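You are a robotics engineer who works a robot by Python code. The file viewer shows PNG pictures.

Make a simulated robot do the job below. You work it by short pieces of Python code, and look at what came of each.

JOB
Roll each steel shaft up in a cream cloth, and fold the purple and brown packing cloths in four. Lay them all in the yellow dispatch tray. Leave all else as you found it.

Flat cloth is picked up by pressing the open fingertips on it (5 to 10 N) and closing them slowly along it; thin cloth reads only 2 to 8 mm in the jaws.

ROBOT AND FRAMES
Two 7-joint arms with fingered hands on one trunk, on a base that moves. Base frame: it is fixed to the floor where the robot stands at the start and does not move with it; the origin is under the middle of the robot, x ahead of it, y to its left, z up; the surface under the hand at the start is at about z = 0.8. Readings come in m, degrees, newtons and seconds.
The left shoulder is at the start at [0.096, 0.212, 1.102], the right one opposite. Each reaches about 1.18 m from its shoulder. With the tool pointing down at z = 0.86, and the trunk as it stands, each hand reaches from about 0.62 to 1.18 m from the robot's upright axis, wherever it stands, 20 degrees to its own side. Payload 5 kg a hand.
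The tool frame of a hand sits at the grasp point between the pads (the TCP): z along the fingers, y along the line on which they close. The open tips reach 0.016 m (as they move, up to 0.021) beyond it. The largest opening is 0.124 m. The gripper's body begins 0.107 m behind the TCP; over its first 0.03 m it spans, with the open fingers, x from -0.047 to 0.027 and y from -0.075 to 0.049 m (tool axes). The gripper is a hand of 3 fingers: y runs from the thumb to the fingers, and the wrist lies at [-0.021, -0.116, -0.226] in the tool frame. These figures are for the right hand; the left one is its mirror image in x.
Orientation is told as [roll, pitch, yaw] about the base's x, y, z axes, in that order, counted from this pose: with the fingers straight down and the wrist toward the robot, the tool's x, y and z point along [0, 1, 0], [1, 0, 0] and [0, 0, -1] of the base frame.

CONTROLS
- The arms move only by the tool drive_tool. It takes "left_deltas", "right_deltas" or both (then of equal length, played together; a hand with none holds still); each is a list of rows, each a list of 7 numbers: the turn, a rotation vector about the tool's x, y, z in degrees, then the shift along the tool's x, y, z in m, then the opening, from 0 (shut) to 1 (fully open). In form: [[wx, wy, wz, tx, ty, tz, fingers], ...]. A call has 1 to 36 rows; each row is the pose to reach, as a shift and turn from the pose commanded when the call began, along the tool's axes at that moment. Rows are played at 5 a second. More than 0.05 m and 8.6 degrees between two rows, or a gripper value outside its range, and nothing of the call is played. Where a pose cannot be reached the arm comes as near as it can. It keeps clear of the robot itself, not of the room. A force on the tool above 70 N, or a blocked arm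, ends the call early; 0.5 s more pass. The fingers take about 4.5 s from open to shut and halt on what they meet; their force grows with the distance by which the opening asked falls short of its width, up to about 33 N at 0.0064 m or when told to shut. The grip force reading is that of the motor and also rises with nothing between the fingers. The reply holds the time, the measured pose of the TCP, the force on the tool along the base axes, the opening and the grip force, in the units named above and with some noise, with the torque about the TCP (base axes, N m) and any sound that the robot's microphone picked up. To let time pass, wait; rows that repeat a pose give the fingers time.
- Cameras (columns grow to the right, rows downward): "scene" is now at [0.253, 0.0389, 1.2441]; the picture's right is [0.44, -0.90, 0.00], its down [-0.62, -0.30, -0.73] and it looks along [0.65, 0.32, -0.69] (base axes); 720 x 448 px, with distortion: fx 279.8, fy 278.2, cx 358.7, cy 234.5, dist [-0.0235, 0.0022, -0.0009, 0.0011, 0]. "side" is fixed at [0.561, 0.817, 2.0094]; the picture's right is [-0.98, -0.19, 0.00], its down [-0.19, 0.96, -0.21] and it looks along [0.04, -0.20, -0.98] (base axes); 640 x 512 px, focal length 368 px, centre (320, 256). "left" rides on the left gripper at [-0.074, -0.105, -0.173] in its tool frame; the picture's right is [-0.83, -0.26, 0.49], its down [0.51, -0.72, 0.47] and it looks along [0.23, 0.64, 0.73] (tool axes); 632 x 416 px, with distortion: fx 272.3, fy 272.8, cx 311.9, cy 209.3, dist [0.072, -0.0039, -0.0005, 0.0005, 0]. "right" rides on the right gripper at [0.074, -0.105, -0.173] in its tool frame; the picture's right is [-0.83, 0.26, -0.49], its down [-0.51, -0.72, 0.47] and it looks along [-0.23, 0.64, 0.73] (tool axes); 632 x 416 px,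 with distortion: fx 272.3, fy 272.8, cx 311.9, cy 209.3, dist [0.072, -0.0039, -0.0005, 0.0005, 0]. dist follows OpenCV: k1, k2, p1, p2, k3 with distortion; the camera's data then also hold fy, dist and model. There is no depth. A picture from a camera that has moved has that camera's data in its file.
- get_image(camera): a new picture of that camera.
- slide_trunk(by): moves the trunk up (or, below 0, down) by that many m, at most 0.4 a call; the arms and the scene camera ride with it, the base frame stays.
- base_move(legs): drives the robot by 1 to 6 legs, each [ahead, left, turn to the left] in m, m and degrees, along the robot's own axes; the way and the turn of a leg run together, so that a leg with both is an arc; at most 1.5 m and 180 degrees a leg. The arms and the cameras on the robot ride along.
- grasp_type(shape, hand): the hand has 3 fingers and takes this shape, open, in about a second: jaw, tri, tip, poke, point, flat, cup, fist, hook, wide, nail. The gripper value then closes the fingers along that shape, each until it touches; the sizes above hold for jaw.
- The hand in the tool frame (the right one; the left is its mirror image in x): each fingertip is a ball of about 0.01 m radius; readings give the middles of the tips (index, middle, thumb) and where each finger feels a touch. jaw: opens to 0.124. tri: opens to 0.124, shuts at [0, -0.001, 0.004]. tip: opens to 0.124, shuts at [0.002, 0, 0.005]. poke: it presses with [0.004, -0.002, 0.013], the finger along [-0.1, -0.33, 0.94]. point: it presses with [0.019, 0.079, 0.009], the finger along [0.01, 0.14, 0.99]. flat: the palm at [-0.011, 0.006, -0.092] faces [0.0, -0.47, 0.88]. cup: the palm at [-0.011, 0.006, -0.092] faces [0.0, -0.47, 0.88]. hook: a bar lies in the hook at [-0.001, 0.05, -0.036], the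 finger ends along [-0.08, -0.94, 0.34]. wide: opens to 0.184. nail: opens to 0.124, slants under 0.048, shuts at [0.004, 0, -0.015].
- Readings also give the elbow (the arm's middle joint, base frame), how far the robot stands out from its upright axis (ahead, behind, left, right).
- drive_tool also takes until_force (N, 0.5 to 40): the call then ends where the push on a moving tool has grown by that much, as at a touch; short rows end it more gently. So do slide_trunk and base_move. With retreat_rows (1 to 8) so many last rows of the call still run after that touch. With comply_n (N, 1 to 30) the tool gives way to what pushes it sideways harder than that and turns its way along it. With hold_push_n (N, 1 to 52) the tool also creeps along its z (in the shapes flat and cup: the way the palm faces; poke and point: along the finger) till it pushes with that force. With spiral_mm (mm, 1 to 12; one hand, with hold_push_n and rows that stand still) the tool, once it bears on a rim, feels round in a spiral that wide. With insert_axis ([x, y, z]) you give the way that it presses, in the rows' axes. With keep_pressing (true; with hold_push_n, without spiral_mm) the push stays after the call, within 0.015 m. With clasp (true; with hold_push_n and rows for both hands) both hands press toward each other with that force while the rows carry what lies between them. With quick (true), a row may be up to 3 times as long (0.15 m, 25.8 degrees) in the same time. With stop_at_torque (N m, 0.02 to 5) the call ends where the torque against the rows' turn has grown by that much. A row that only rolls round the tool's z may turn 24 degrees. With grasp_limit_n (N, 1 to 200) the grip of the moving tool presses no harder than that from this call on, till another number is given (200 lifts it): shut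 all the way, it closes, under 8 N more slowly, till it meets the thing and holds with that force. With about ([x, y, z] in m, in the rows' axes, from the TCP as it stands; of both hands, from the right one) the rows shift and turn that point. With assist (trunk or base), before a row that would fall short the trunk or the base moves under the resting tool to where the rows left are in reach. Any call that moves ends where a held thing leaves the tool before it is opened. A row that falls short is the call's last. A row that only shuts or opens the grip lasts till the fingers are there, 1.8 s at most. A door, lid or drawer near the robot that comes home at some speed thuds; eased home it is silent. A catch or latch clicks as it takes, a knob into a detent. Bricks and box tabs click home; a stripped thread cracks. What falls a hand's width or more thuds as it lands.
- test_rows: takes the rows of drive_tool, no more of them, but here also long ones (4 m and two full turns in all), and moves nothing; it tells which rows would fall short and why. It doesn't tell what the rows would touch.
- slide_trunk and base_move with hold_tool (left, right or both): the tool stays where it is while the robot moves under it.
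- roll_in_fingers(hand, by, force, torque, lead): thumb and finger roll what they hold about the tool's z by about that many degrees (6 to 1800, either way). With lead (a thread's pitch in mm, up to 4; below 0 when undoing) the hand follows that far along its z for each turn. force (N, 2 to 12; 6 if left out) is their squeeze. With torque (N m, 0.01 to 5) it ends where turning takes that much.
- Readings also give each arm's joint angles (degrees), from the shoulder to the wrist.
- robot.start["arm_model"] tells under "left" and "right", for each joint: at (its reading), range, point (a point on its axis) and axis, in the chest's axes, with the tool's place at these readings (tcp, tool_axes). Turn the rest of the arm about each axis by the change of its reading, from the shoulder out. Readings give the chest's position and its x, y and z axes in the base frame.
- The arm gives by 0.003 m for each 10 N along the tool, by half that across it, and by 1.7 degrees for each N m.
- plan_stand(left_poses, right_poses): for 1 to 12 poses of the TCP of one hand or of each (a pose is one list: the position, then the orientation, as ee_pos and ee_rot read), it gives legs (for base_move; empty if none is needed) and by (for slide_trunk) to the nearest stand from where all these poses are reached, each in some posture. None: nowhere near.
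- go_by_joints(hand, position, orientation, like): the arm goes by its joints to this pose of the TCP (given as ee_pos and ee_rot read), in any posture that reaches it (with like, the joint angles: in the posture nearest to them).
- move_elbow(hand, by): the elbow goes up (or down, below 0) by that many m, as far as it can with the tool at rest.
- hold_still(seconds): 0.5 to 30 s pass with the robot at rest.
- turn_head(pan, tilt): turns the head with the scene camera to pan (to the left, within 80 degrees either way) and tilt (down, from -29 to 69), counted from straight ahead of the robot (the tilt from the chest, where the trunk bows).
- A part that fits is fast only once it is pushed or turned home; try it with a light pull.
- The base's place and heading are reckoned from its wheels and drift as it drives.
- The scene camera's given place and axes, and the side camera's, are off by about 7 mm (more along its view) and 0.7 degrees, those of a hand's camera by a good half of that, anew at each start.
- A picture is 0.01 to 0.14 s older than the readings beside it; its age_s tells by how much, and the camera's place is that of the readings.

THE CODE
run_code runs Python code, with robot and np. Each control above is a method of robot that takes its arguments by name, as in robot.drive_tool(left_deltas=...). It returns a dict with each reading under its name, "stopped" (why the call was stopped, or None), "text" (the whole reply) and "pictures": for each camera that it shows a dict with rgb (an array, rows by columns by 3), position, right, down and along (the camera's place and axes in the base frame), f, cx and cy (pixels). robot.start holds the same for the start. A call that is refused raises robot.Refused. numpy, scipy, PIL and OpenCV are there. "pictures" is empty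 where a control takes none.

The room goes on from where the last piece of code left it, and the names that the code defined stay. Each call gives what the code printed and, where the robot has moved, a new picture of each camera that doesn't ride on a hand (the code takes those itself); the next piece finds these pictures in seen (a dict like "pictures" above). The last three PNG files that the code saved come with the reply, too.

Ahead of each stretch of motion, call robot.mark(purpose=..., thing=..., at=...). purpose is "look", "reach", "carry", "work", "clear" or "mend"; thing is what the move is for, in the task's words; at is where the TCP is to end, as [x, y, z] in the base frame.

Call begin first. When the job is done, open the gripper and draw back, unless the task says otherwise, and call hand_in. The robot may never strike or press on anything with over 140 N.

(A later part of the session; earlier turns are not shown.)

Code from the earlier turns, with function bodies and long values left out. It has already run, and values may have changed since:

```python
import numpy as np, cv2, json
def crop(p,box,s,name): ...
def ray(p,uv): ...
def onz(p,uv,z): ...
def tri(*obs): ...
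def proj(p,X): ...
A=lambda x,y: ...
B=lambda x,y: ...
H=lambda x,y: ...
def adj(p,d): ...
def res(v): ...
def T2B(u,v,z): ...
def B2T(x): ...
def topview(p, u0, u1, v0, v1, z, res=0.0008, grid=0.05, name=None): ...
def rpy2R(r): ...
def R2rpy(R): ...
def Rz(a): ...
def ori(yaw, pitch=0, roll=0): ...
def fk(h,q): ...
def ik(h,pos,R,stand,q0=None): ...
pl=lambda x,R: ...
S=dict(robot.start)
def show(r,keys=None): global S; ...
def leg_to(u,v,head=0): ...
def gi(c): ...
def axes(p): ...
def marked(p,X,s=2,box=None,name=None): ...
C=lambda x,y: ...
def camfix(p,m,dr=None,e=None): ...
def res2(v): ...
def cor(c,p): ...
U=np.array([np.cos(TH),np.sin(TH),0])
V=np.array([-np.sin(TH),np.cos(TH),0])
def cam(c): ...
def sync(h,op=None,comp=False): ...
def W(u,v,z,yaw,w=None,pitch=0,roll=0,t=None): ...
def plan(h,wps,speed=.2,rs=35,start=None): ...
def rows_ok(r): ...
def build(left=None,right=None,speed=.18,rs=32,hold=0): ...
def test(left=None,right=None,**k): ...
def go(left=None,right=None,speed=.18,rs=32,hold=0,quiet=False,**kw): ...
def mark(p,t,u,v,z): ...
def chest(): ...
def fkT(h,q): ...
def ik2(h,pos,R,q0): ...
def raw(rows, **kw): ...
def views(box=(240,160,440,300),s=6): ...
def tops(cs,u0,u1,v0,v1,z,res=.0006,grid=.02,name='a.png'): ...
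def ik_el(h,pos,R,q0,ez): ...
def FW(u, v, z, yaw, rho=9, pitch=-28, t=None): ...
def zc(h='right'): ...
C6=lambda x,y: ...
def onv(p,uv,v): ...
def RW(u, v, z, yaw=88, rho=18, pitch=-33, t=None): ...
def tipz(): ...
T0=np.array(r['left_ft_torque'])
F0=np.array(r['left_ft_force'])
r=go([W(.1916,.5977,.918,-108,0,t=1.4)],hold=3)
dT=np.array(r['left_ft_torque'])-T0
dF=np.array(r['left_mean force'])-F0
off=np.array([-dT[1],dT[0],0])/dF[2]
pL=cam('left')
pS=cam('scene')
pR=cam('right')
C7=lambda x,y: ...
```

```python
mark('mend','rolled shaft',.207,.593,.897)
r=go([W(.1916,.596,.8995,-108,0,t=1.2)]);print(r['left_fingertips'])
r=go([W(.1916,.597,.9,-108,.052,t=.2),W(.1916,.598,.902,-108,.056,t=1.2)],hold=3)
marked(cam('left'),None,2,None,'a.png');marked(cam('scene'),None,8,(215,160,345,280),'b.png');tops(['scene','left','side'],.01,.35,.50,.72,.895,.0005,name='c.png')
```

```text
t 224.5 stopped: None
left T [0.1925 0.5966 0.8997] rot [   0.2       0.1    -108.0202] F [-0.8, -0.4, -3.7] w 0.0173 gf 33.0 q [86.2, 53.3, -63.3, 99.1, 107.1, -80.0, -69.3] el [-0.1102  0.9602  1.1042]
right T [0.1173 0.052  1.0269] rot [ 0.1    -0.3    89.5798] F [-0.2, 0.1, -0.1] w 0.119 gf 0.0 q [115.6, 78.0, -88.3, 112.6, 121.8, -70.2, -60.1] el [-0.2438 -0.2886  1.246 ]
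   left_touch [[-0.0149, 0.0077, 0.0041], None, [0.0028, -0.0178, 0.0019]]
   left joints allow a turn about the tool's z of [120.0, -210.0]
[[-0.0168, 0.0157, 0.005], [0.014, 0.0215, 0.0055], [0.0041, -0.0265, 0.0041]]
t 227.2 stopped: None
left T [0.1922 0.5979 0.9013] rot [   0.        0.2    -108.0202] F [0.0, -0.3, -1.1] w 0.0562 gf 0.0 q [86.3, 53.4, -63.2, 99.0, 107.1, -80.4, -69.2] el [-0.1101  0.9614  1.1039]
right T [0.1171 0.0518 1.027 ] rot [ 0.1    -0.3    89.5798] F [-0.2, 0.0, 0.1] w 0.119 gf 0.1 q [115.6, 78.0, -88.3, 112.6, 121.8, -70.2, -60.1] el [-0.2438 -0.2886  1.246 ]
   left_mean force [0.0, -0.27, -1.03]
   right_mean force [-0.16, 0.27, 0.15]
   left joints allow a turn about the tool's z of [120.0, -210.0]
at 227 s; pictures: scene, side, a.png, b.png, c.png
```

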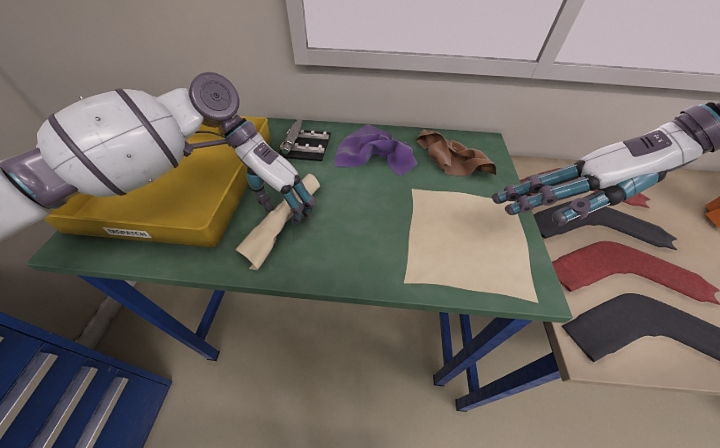

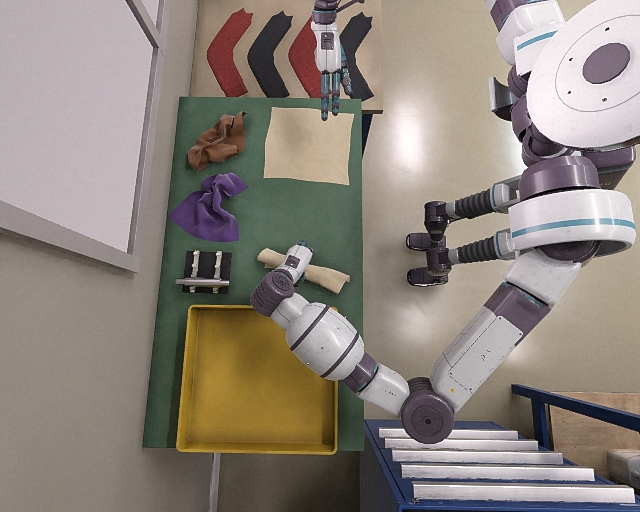

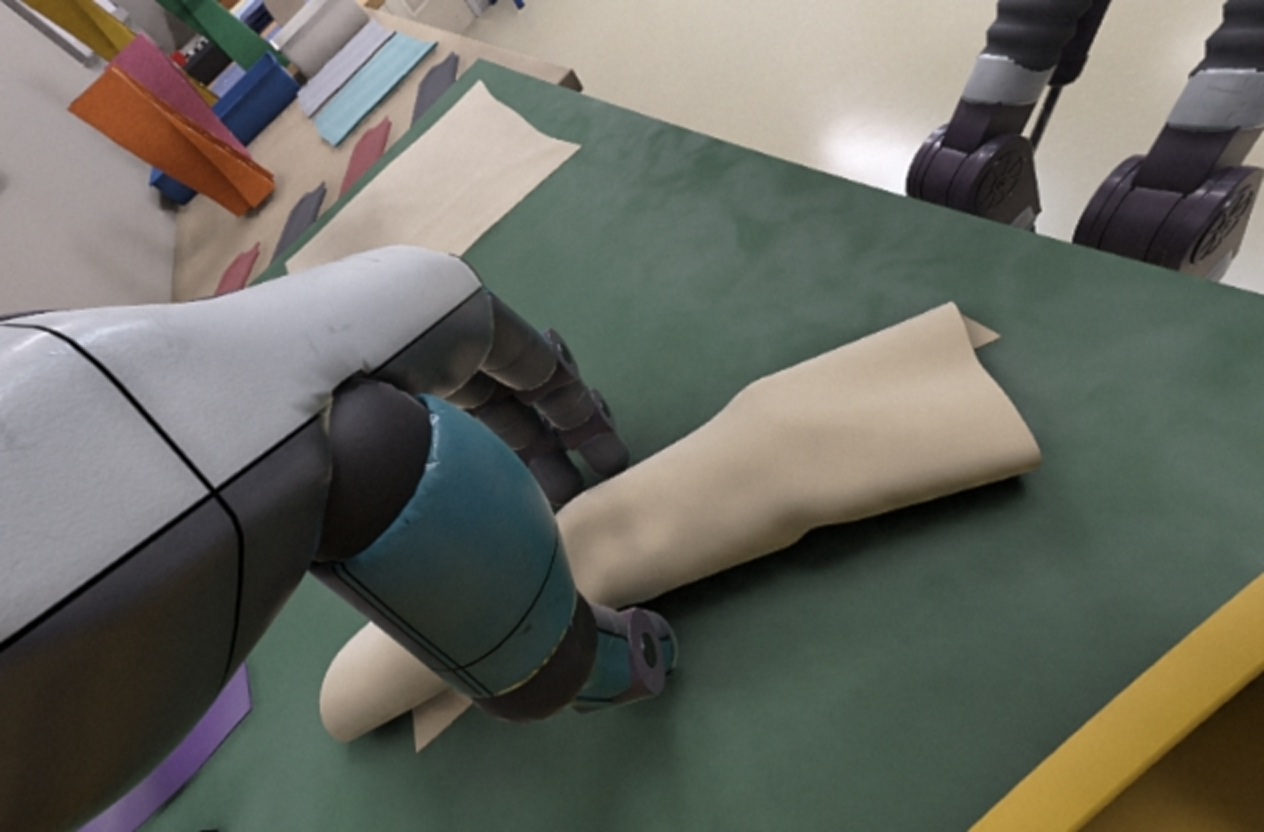

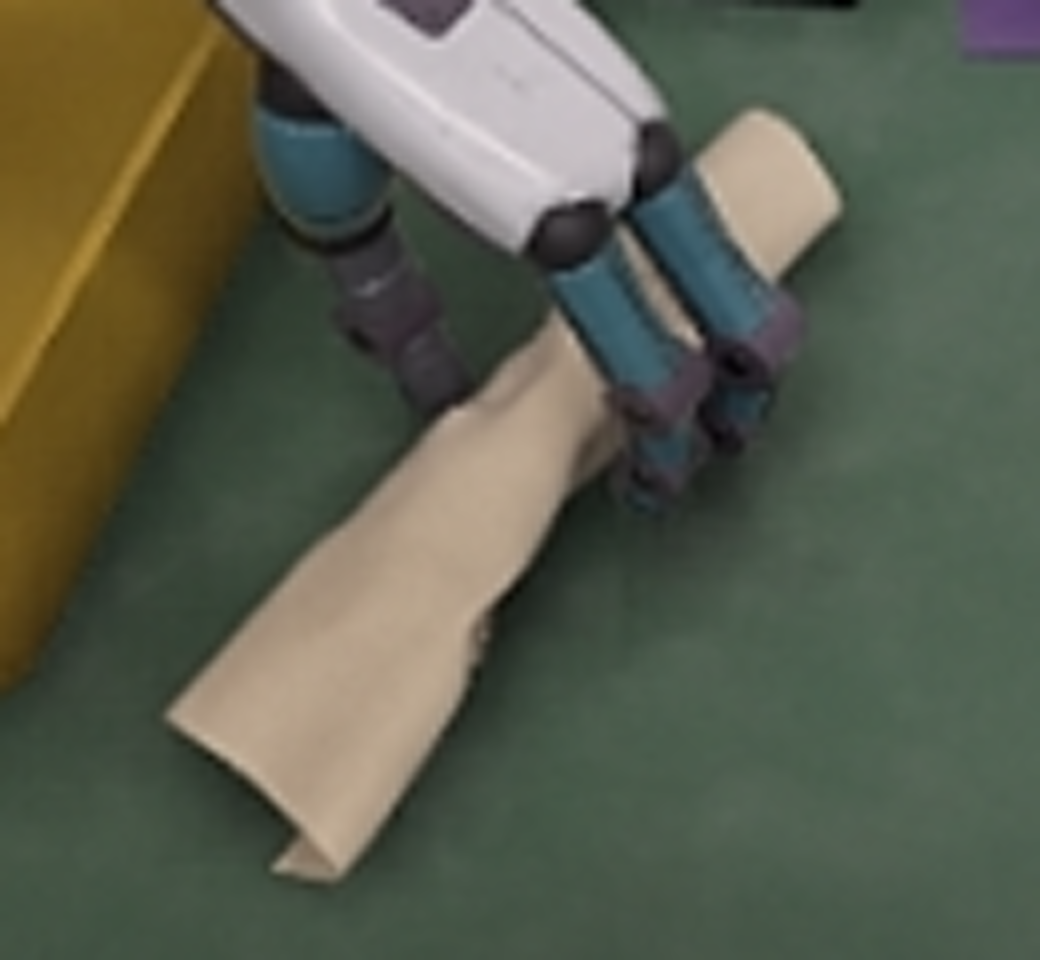

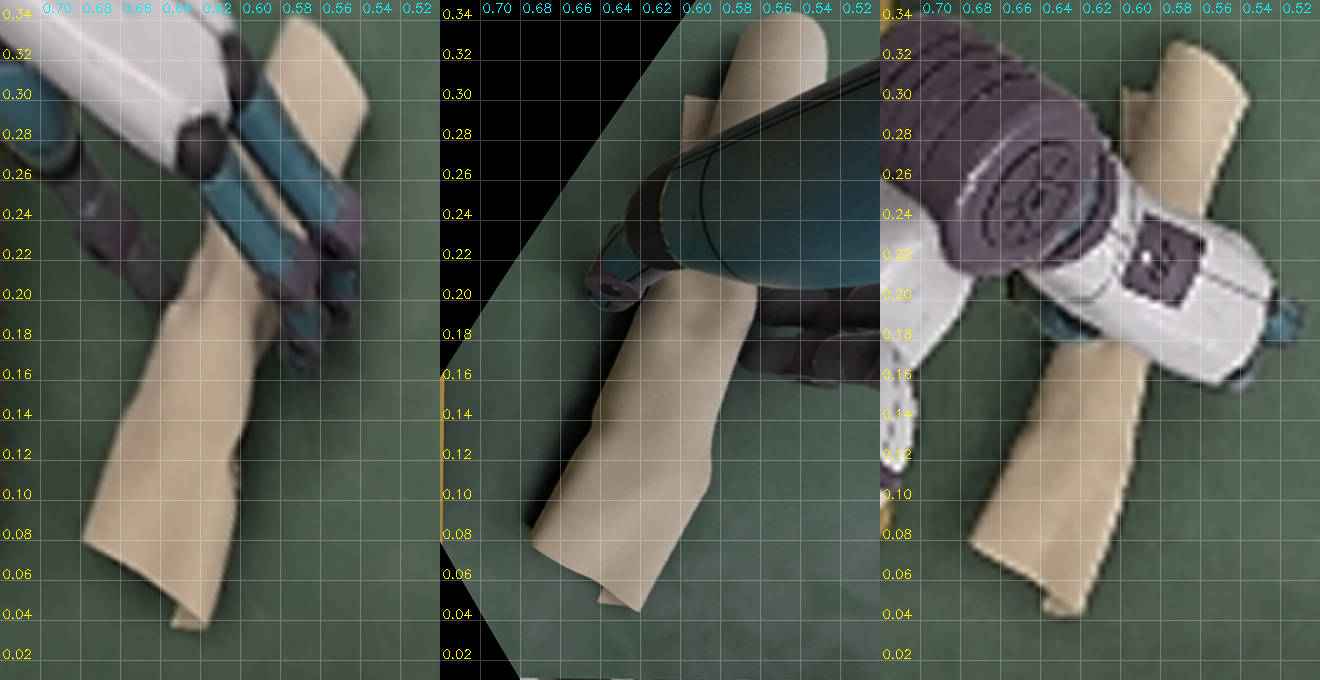

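```python
views(box=(160,120,520,380),s=3)
```

```text
at 227 s; pictures: a.png, b.png, c.png
```

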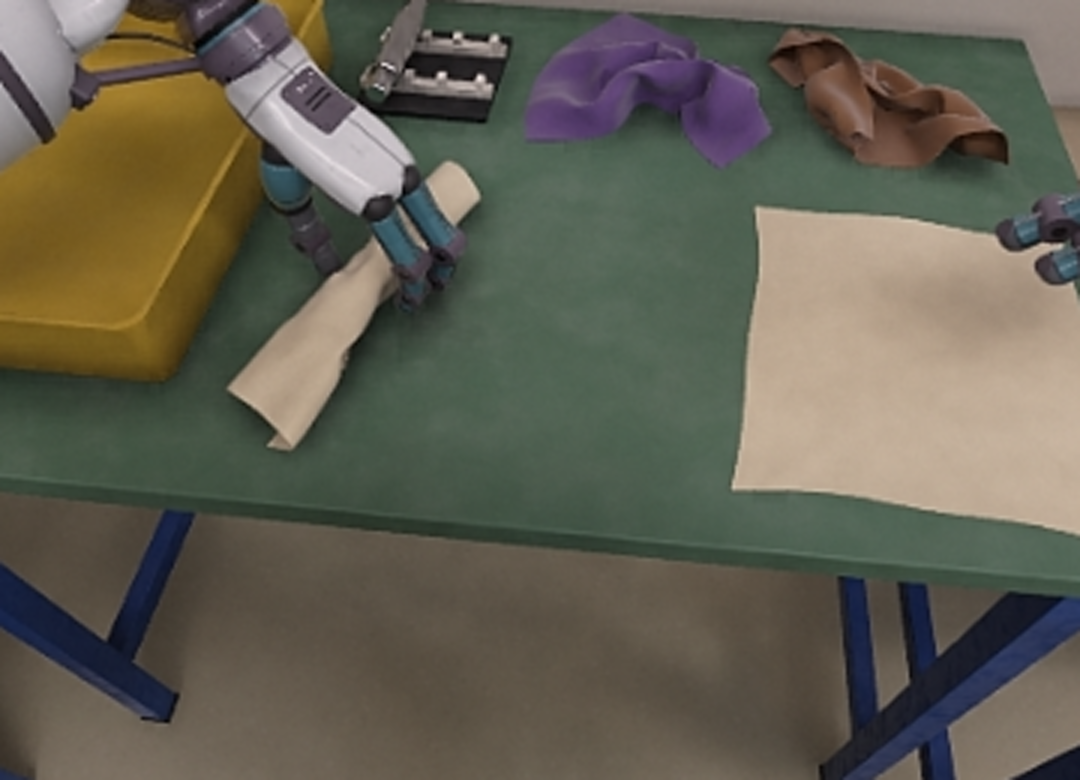

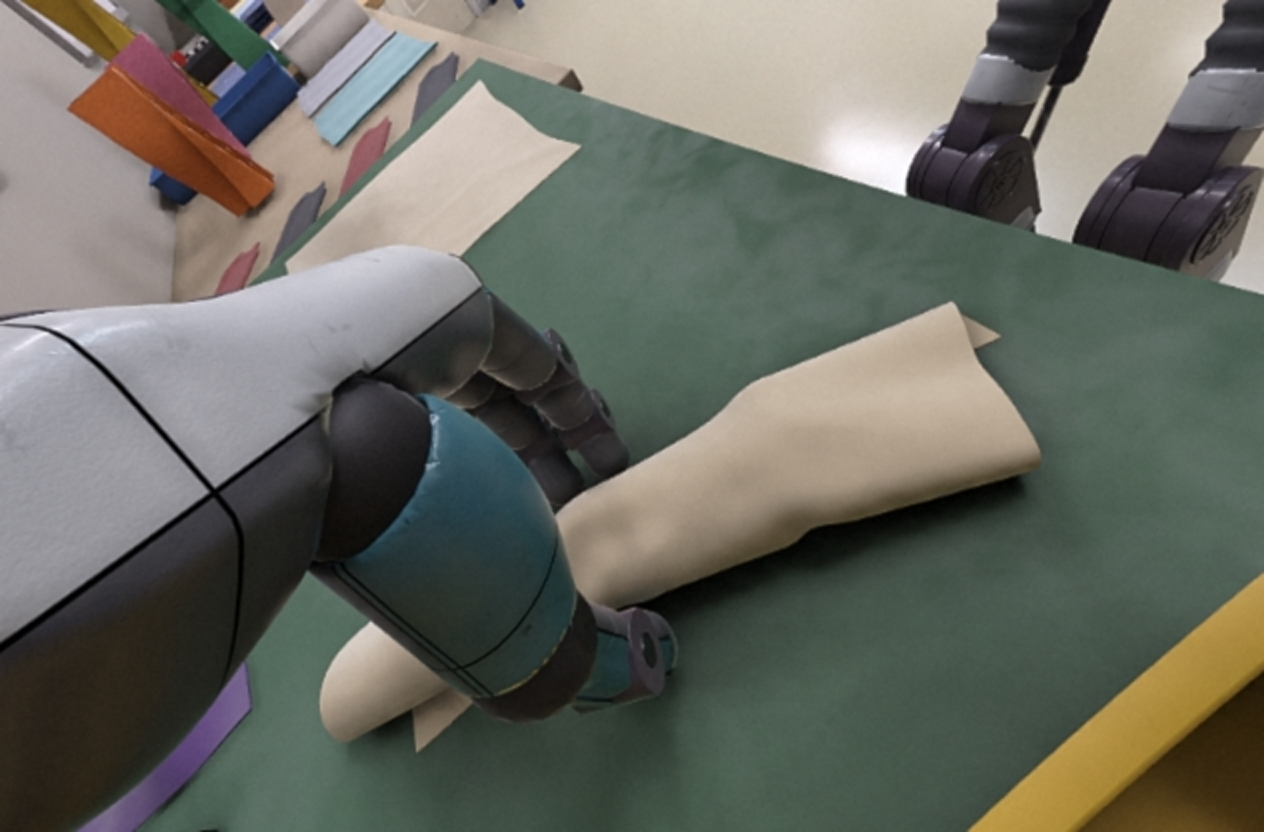

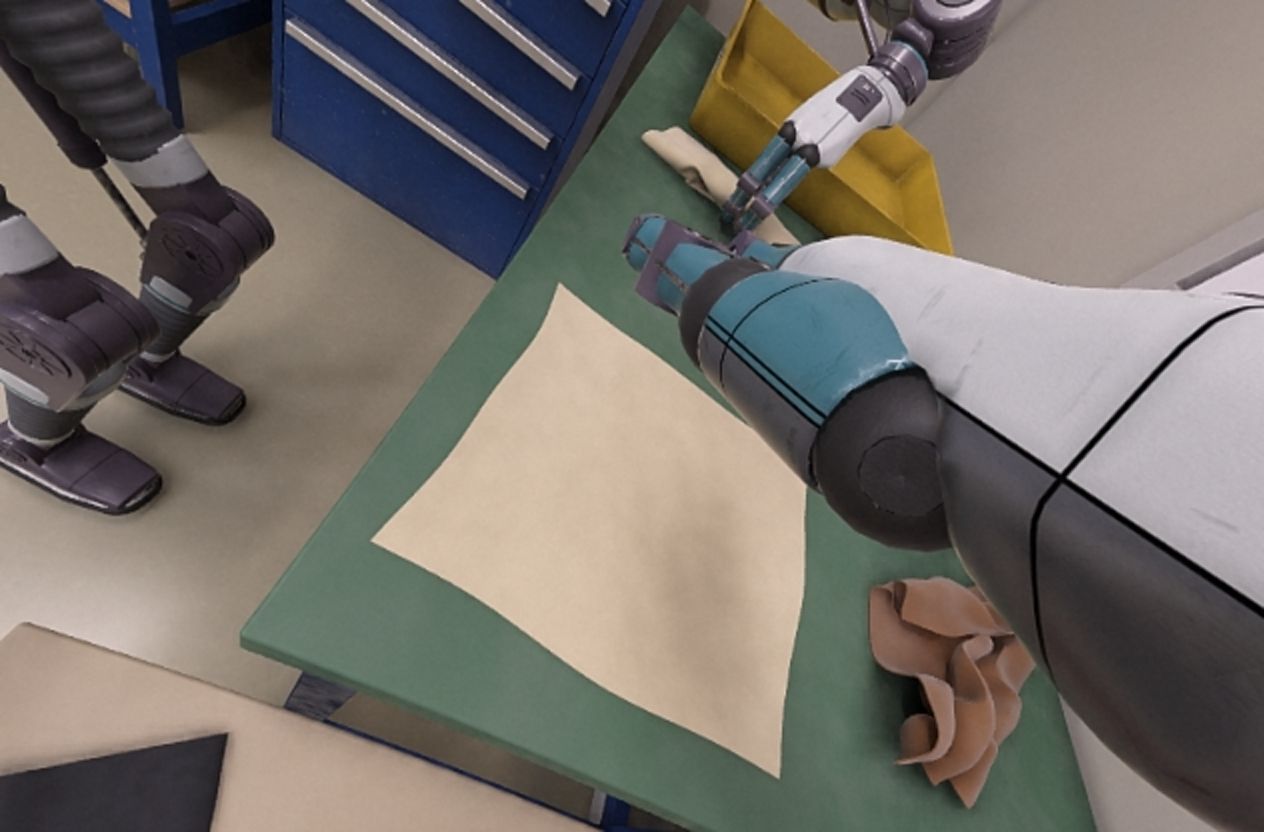

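```python
mark('mend','steel shaft rolled in cream cloth',0.207,0.593,0.896)
r=go(left=[W(.207,.593,.902,-108,.056,t=.5),W(.207,.593,.892,-108,.056,t=.6)],until_force=3)
print(S['left_touch'])
r=raw({'left':[(0,0,0,w) for w in (.048,.040,.032,.024,.016,.008,0,0,0,0)]},hold_push_n=3)
print(S['left_touch'],S['left_fingertips'],S['left_ft_torque'])
views(box=(160,120,520,380),s=3)
```

```text
t 229.3 stopped: stopped in row 6 (left hand): the force on the tool changed by as much as was asked; the commanded pose now lies on the row's line, as far along as the tool got
left T [0.2083 0.5932 0.8964] rot [  -0.1       0.2    -108.0202] F [-0.4, -0.3, -0.4] w 0.0567 gf 0.0 q [86.6, 51.3, -63.2, 96.2, 106.6, -81.0, -70.0] el [-0.098   0.9501  1.0991]
right T [0.1171 0.0517 1.027 ] rot [ 0.1    -0.3    89.5798] F [-0.3, 0.5, 0.0] w 0.119 gf 0.0 q [115.6, 78.0, -88.3, 112.6, 121.8, -70.2, -60.1] el [-0.2438 -0.2886  1.246 ]
   left_touch [[-0.0131, 0.0387, 0.0163], None, None]
   left joints allow a turn about the tool's z of [120.0, -210.0]
   stopped in row 6 (left hand) the force on the tool changed by as much as was asked; the commanded pose now lies on the row's line, as far along as the tool got
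[[-0.0131, 0.0387, 0.0163], None, None]
t 230.4 stopped: stopped in row 1 (left hand): the held thing left the tool; the commanded pose is now the measured one
left T [0.208  0.5936 0.8967] rot [  -0.1       0.1    -108.0202] F [-0.7, 0.3, 2.2] w 0.0488 gf 0.1 q [86.5, 51.4, -63.1, 96.2, 106.7, -81.1, -70.1] el [-0.0989  0.9499  1.0989]
right T [0.117  0.0518 1.0269] rot [ 0.1    -0.3    89.5798] F [-0.2, 0.1, 0.0] w 0.119 gf 0.1 q [115.6, 78.0, -88.3, 112.6, 121.8, -70.2, -60.1] el [-0.2438 -0.2886  1.246 ]
   left_touch [[-0.0128, 0.0383, 0.0165], [0.0144, 0.031, 0.0167], None]
   left joints allow a turn about the tool's z of [120.0, -210.0]
   stopped in row 1 (left hand) the held thing left the tool; the commanded pose is now the measured one
[[-0.0128, 0.0383, 0.0165], [0.0144, 0.031, 0.0167], None] [[-0.0083, 0.0368, 0.0054], [0.0145, 0.0321, 0.0048], [-0.0006, -0.0395, 0.0037]] [-0.18, 0.02, -0.03]
at 232 s; pictures: scene, side, a.png, b.png, c.png
```

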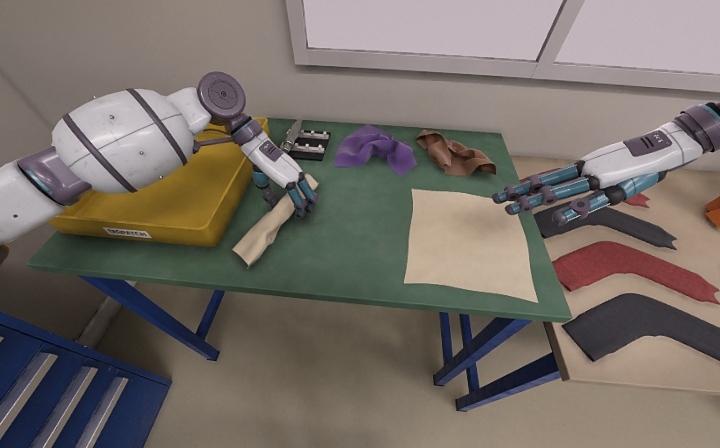

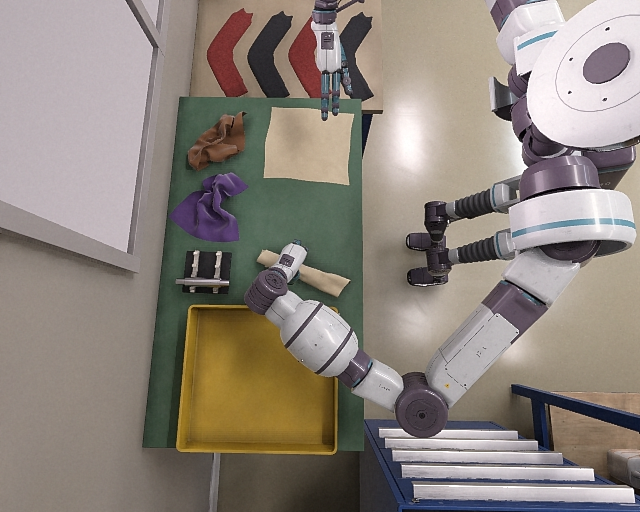

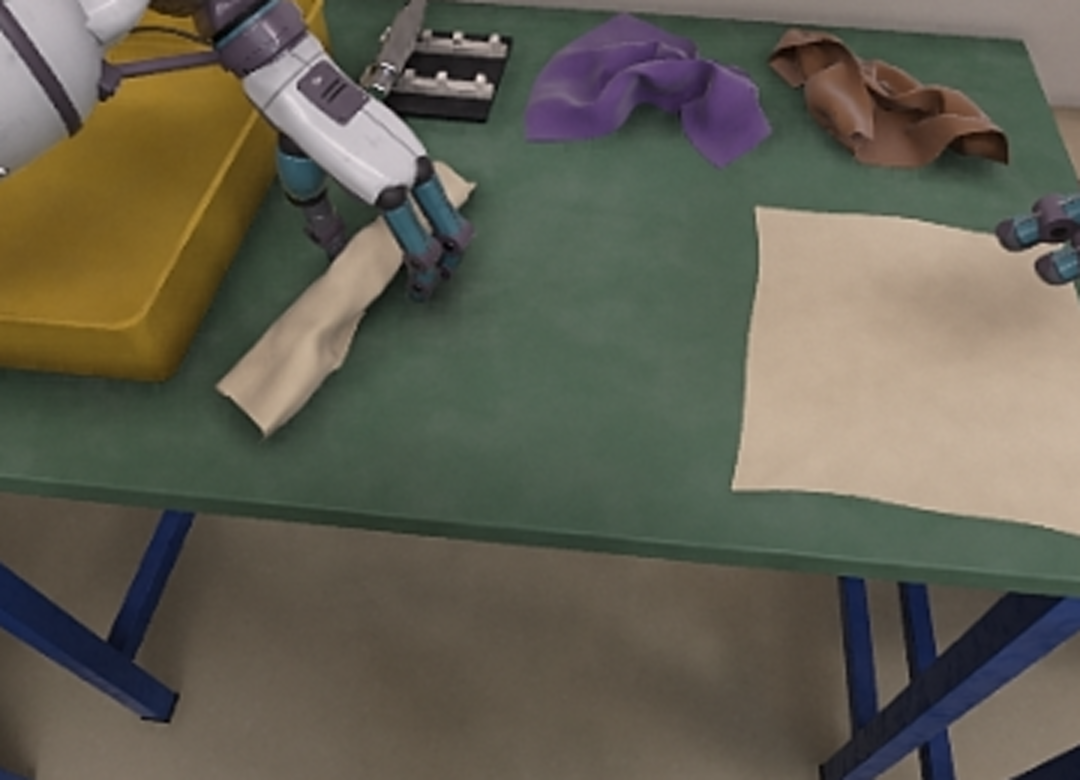

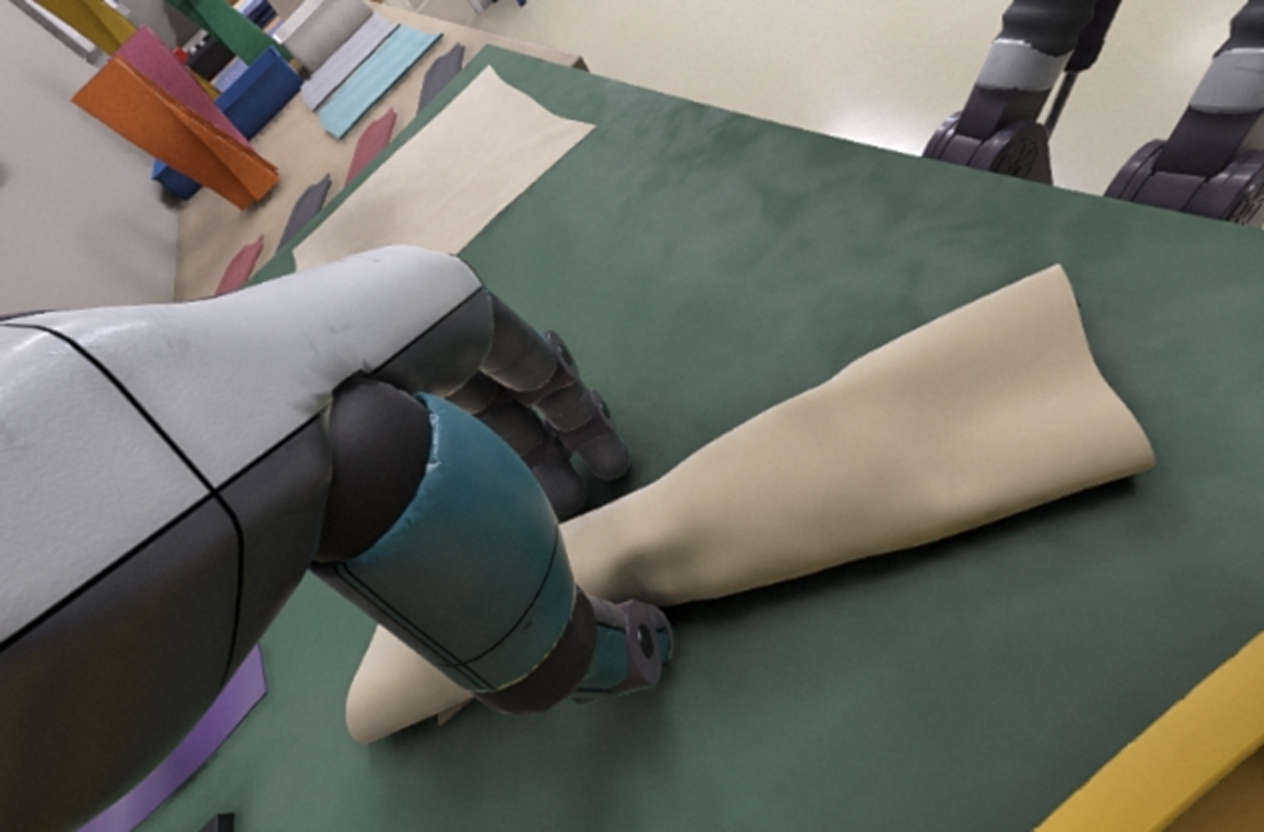

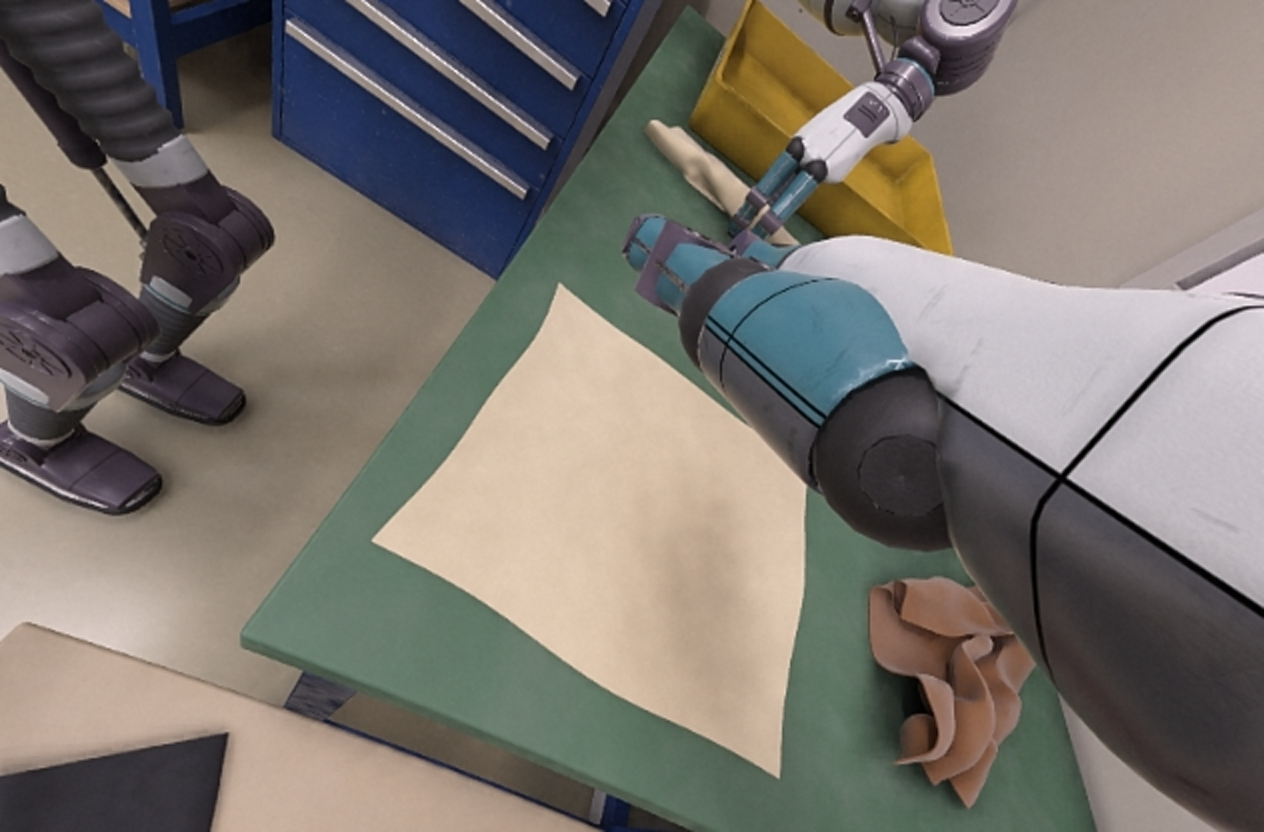

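```python
r=raw({'left':[(0,0,0,w) for w in (.040,.032,.024,.016,.008,0,0,0,0)]},hold_push_n=3)
print(S['left_touch'],S['left_fingertips'],S['left_ft_torque'])
views(box=(160,120,520,380),s=3)
```

```text
t 234.3 stopped: None
left T [0.2077 0.5928 0.896 ] rot [  -0.1       0.2    -108.0202] F [0.0, 5.6, 3.7] w 0.0266 gf 33.3 q [86.4, 51.3, -63.1, 96.2, 106.5, -81.1, -70.0] el [-0.0979  0.9497  1.0988]
right T [0.1169 0.0516 1.0273] rot [ 0.1    -0.3    89.5798] F [-0.3, 0.6, -0.1] w 0.119 gf 0.0 q [115.6, 78.0, -88.3, 112.6, 121.8, -70.2, -60.1] el [-0.2438 -0.2886  1.246 ]
   left_mean force [0.13, -0.25, 2.93]
   left_touch [[-0.013, 0.0219, 0.0136], [0.01, 0.0212, 0.015], [-0.0036, -0.0234, 0.0099]]
   right_mean force [-0.38, 0.36, -0.01]
   left joints allow a turn about the tool's z of [120.0, -210.0]
[[-0.013, 0.0219, 0.0136], [0.01, 0.0212, 0.015], [-0.0036, -0.0234, 0.0099]] [[-0.0093, 0.0224, 0.0042], [0.0142, 0.024, 0.0054], [-0.0011, -0.0244, 0.0032]] [-0.12, 0.15, -0.08]
at 235 s; pictures: scene, side, a.png, b.png, c.png
```

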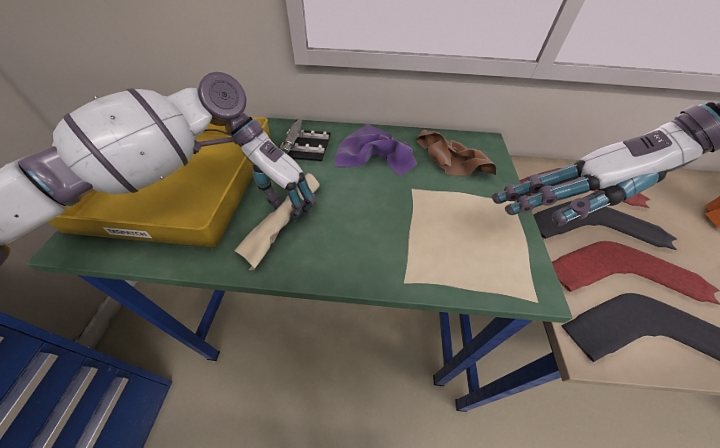

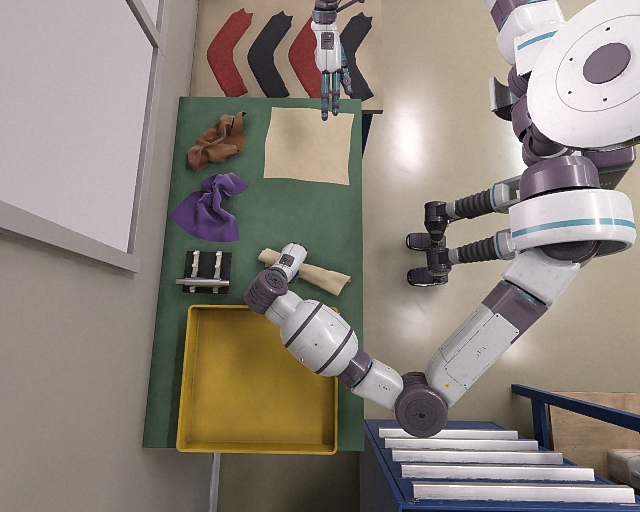

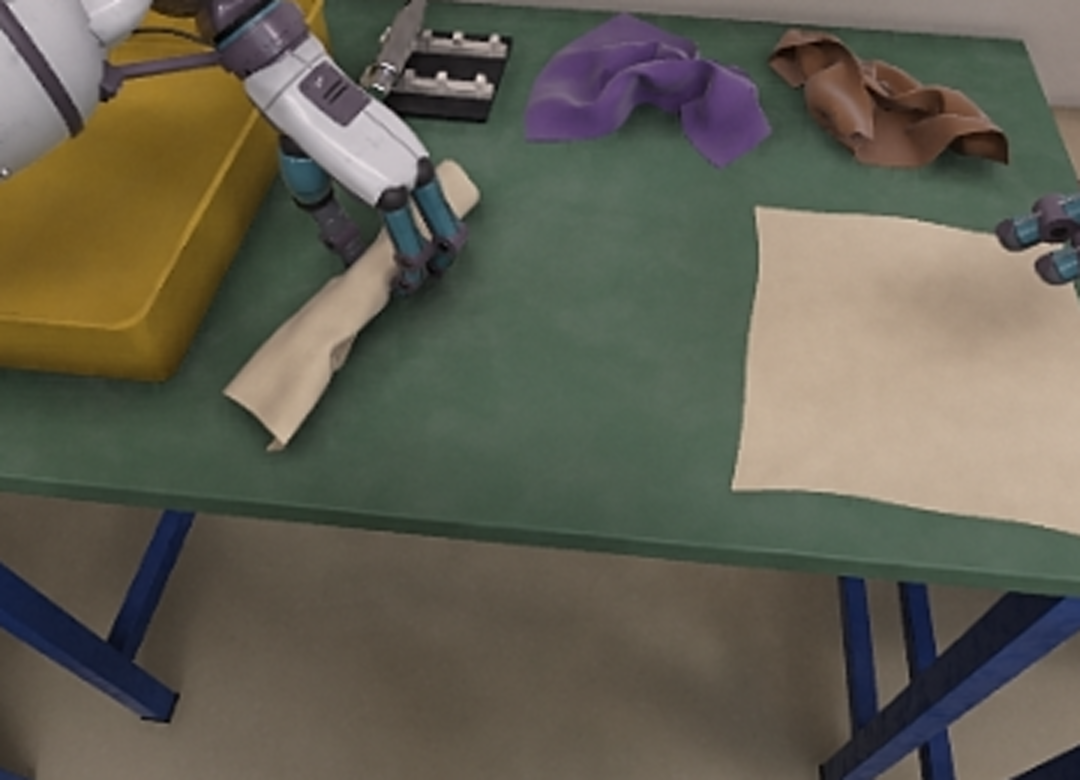

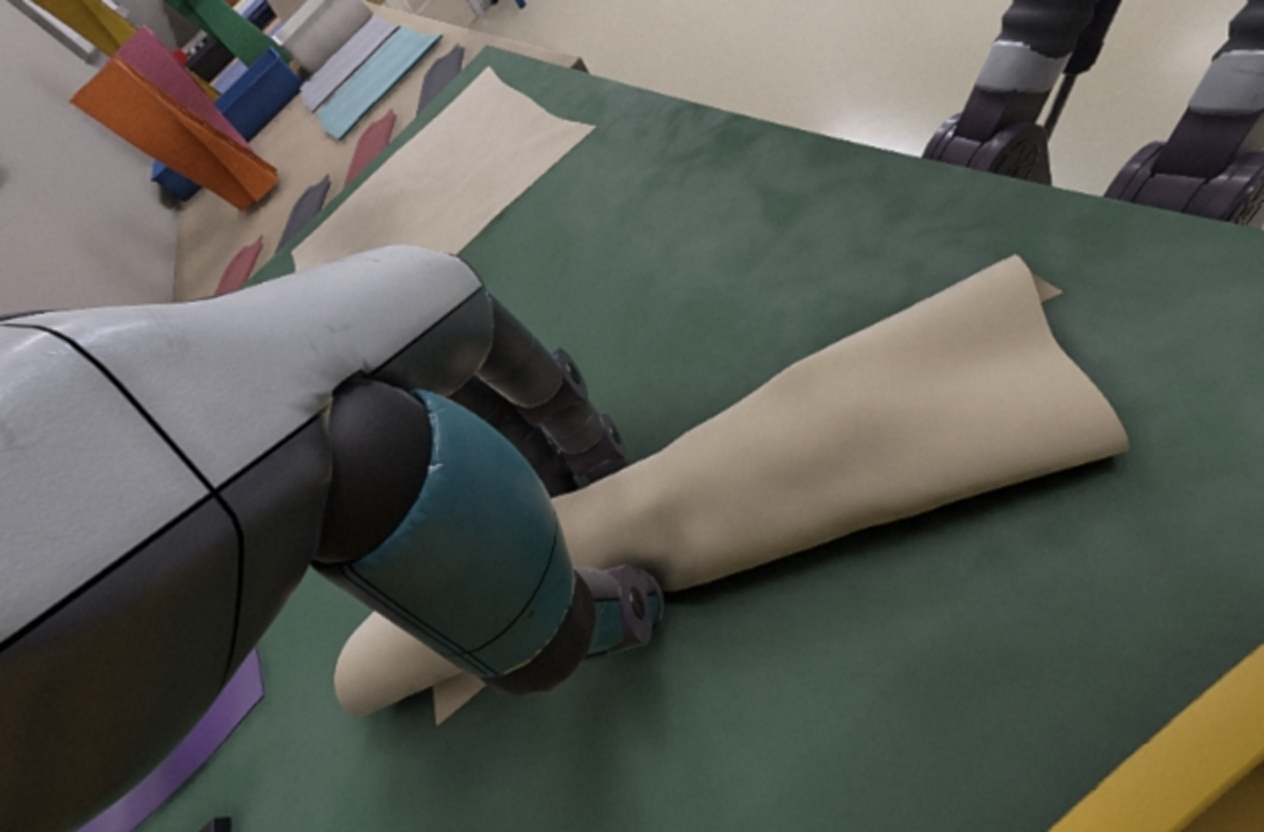

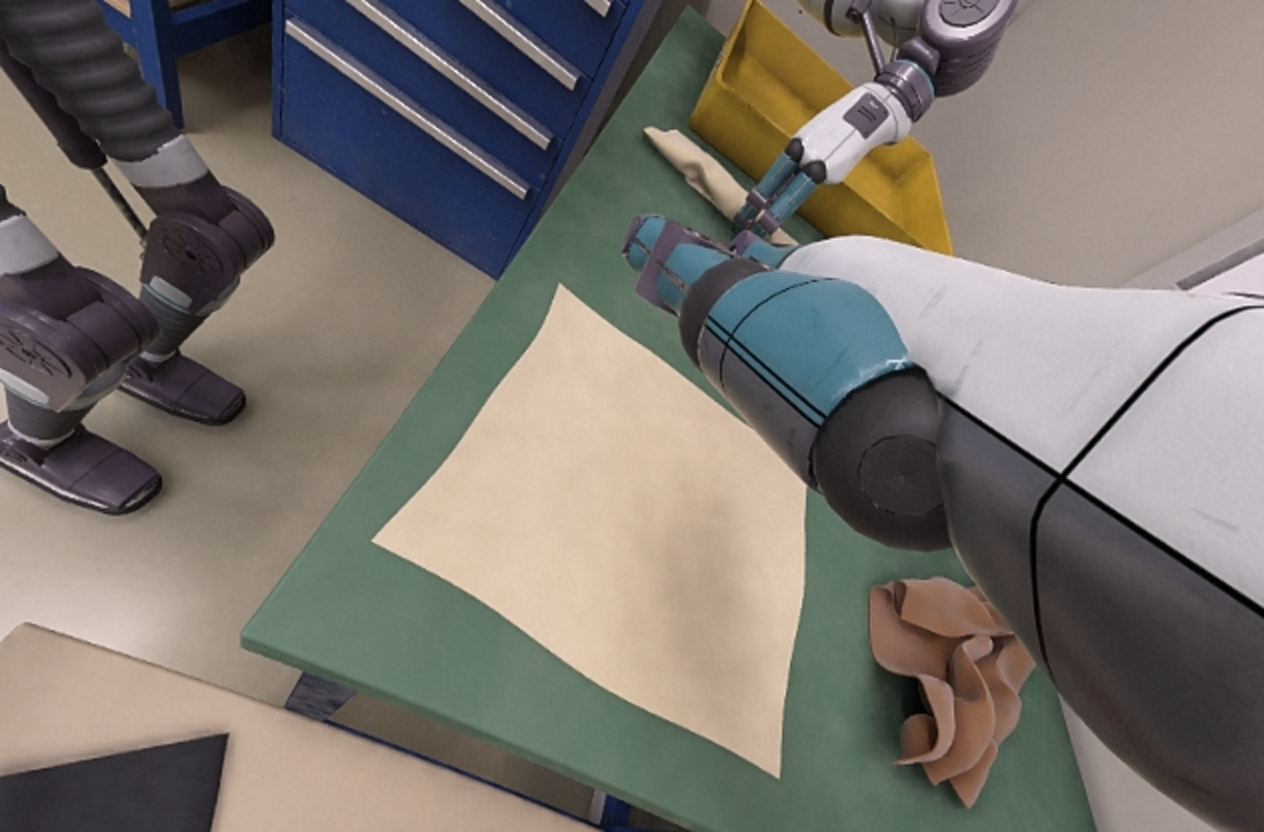

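```python
mark('carry','steel shaft rolled in cream cloth',0.43,0.92,0.905)
r=go(left=[W(.2077,.5928,.926,-108,0,t=1.4)],hold=2)
print(S['left_touch'],S['left_fingertips'],S['left_ft_torque'])
views(box=(160,120,520,380),s=3)
```

```text
t 237.6 stopped: None
left T [0.2089 0.5935 0.9251] rot [   0.        0.2    -108.0202] F [-0.3, -0.3, -7.3] w 0.0263 gf 33.5 q [87.9, 51.5, -61.7, 97.1, 107.3, -82.9, -68.2] el [-0.0955  0.9517  1.1079]
right T [0.1177 0.052  1.0269] rot [ 0.1    -0.3    89.5798] F [-0.4, 0.5, 0.2] w 0.119 gf 0.0 q [115.6, 78.0, -88.3, 112.6, 121.9, -70.2, -60.1] el [-0.2438 -0.2886  1.246 ]
   left_mean force [-0.23, -0.38, -7.26]
   left_touch [[-0.0073, 0.0135, 0.0021], None, [-0.0023, -0.0138, 0.0025]]
   right_mean force [-0.37, 0.45, 0.08]
   left joints allow a turn about the tool's z of [120.0, -210.0]
[[-0.0073, 0.0135, 0.0021], None, [-0.0023, -0.0138, 0.0025]] [[-0.0085, 0.0224, 0.0047], [0.0144, 0.0241, 0.0033], [-0.0023, -0.0239, 0.0032]] [-0.05, -0.06, -0.02]
at 239 s; pictures: scene, side, a.png, b.png, c.png
```

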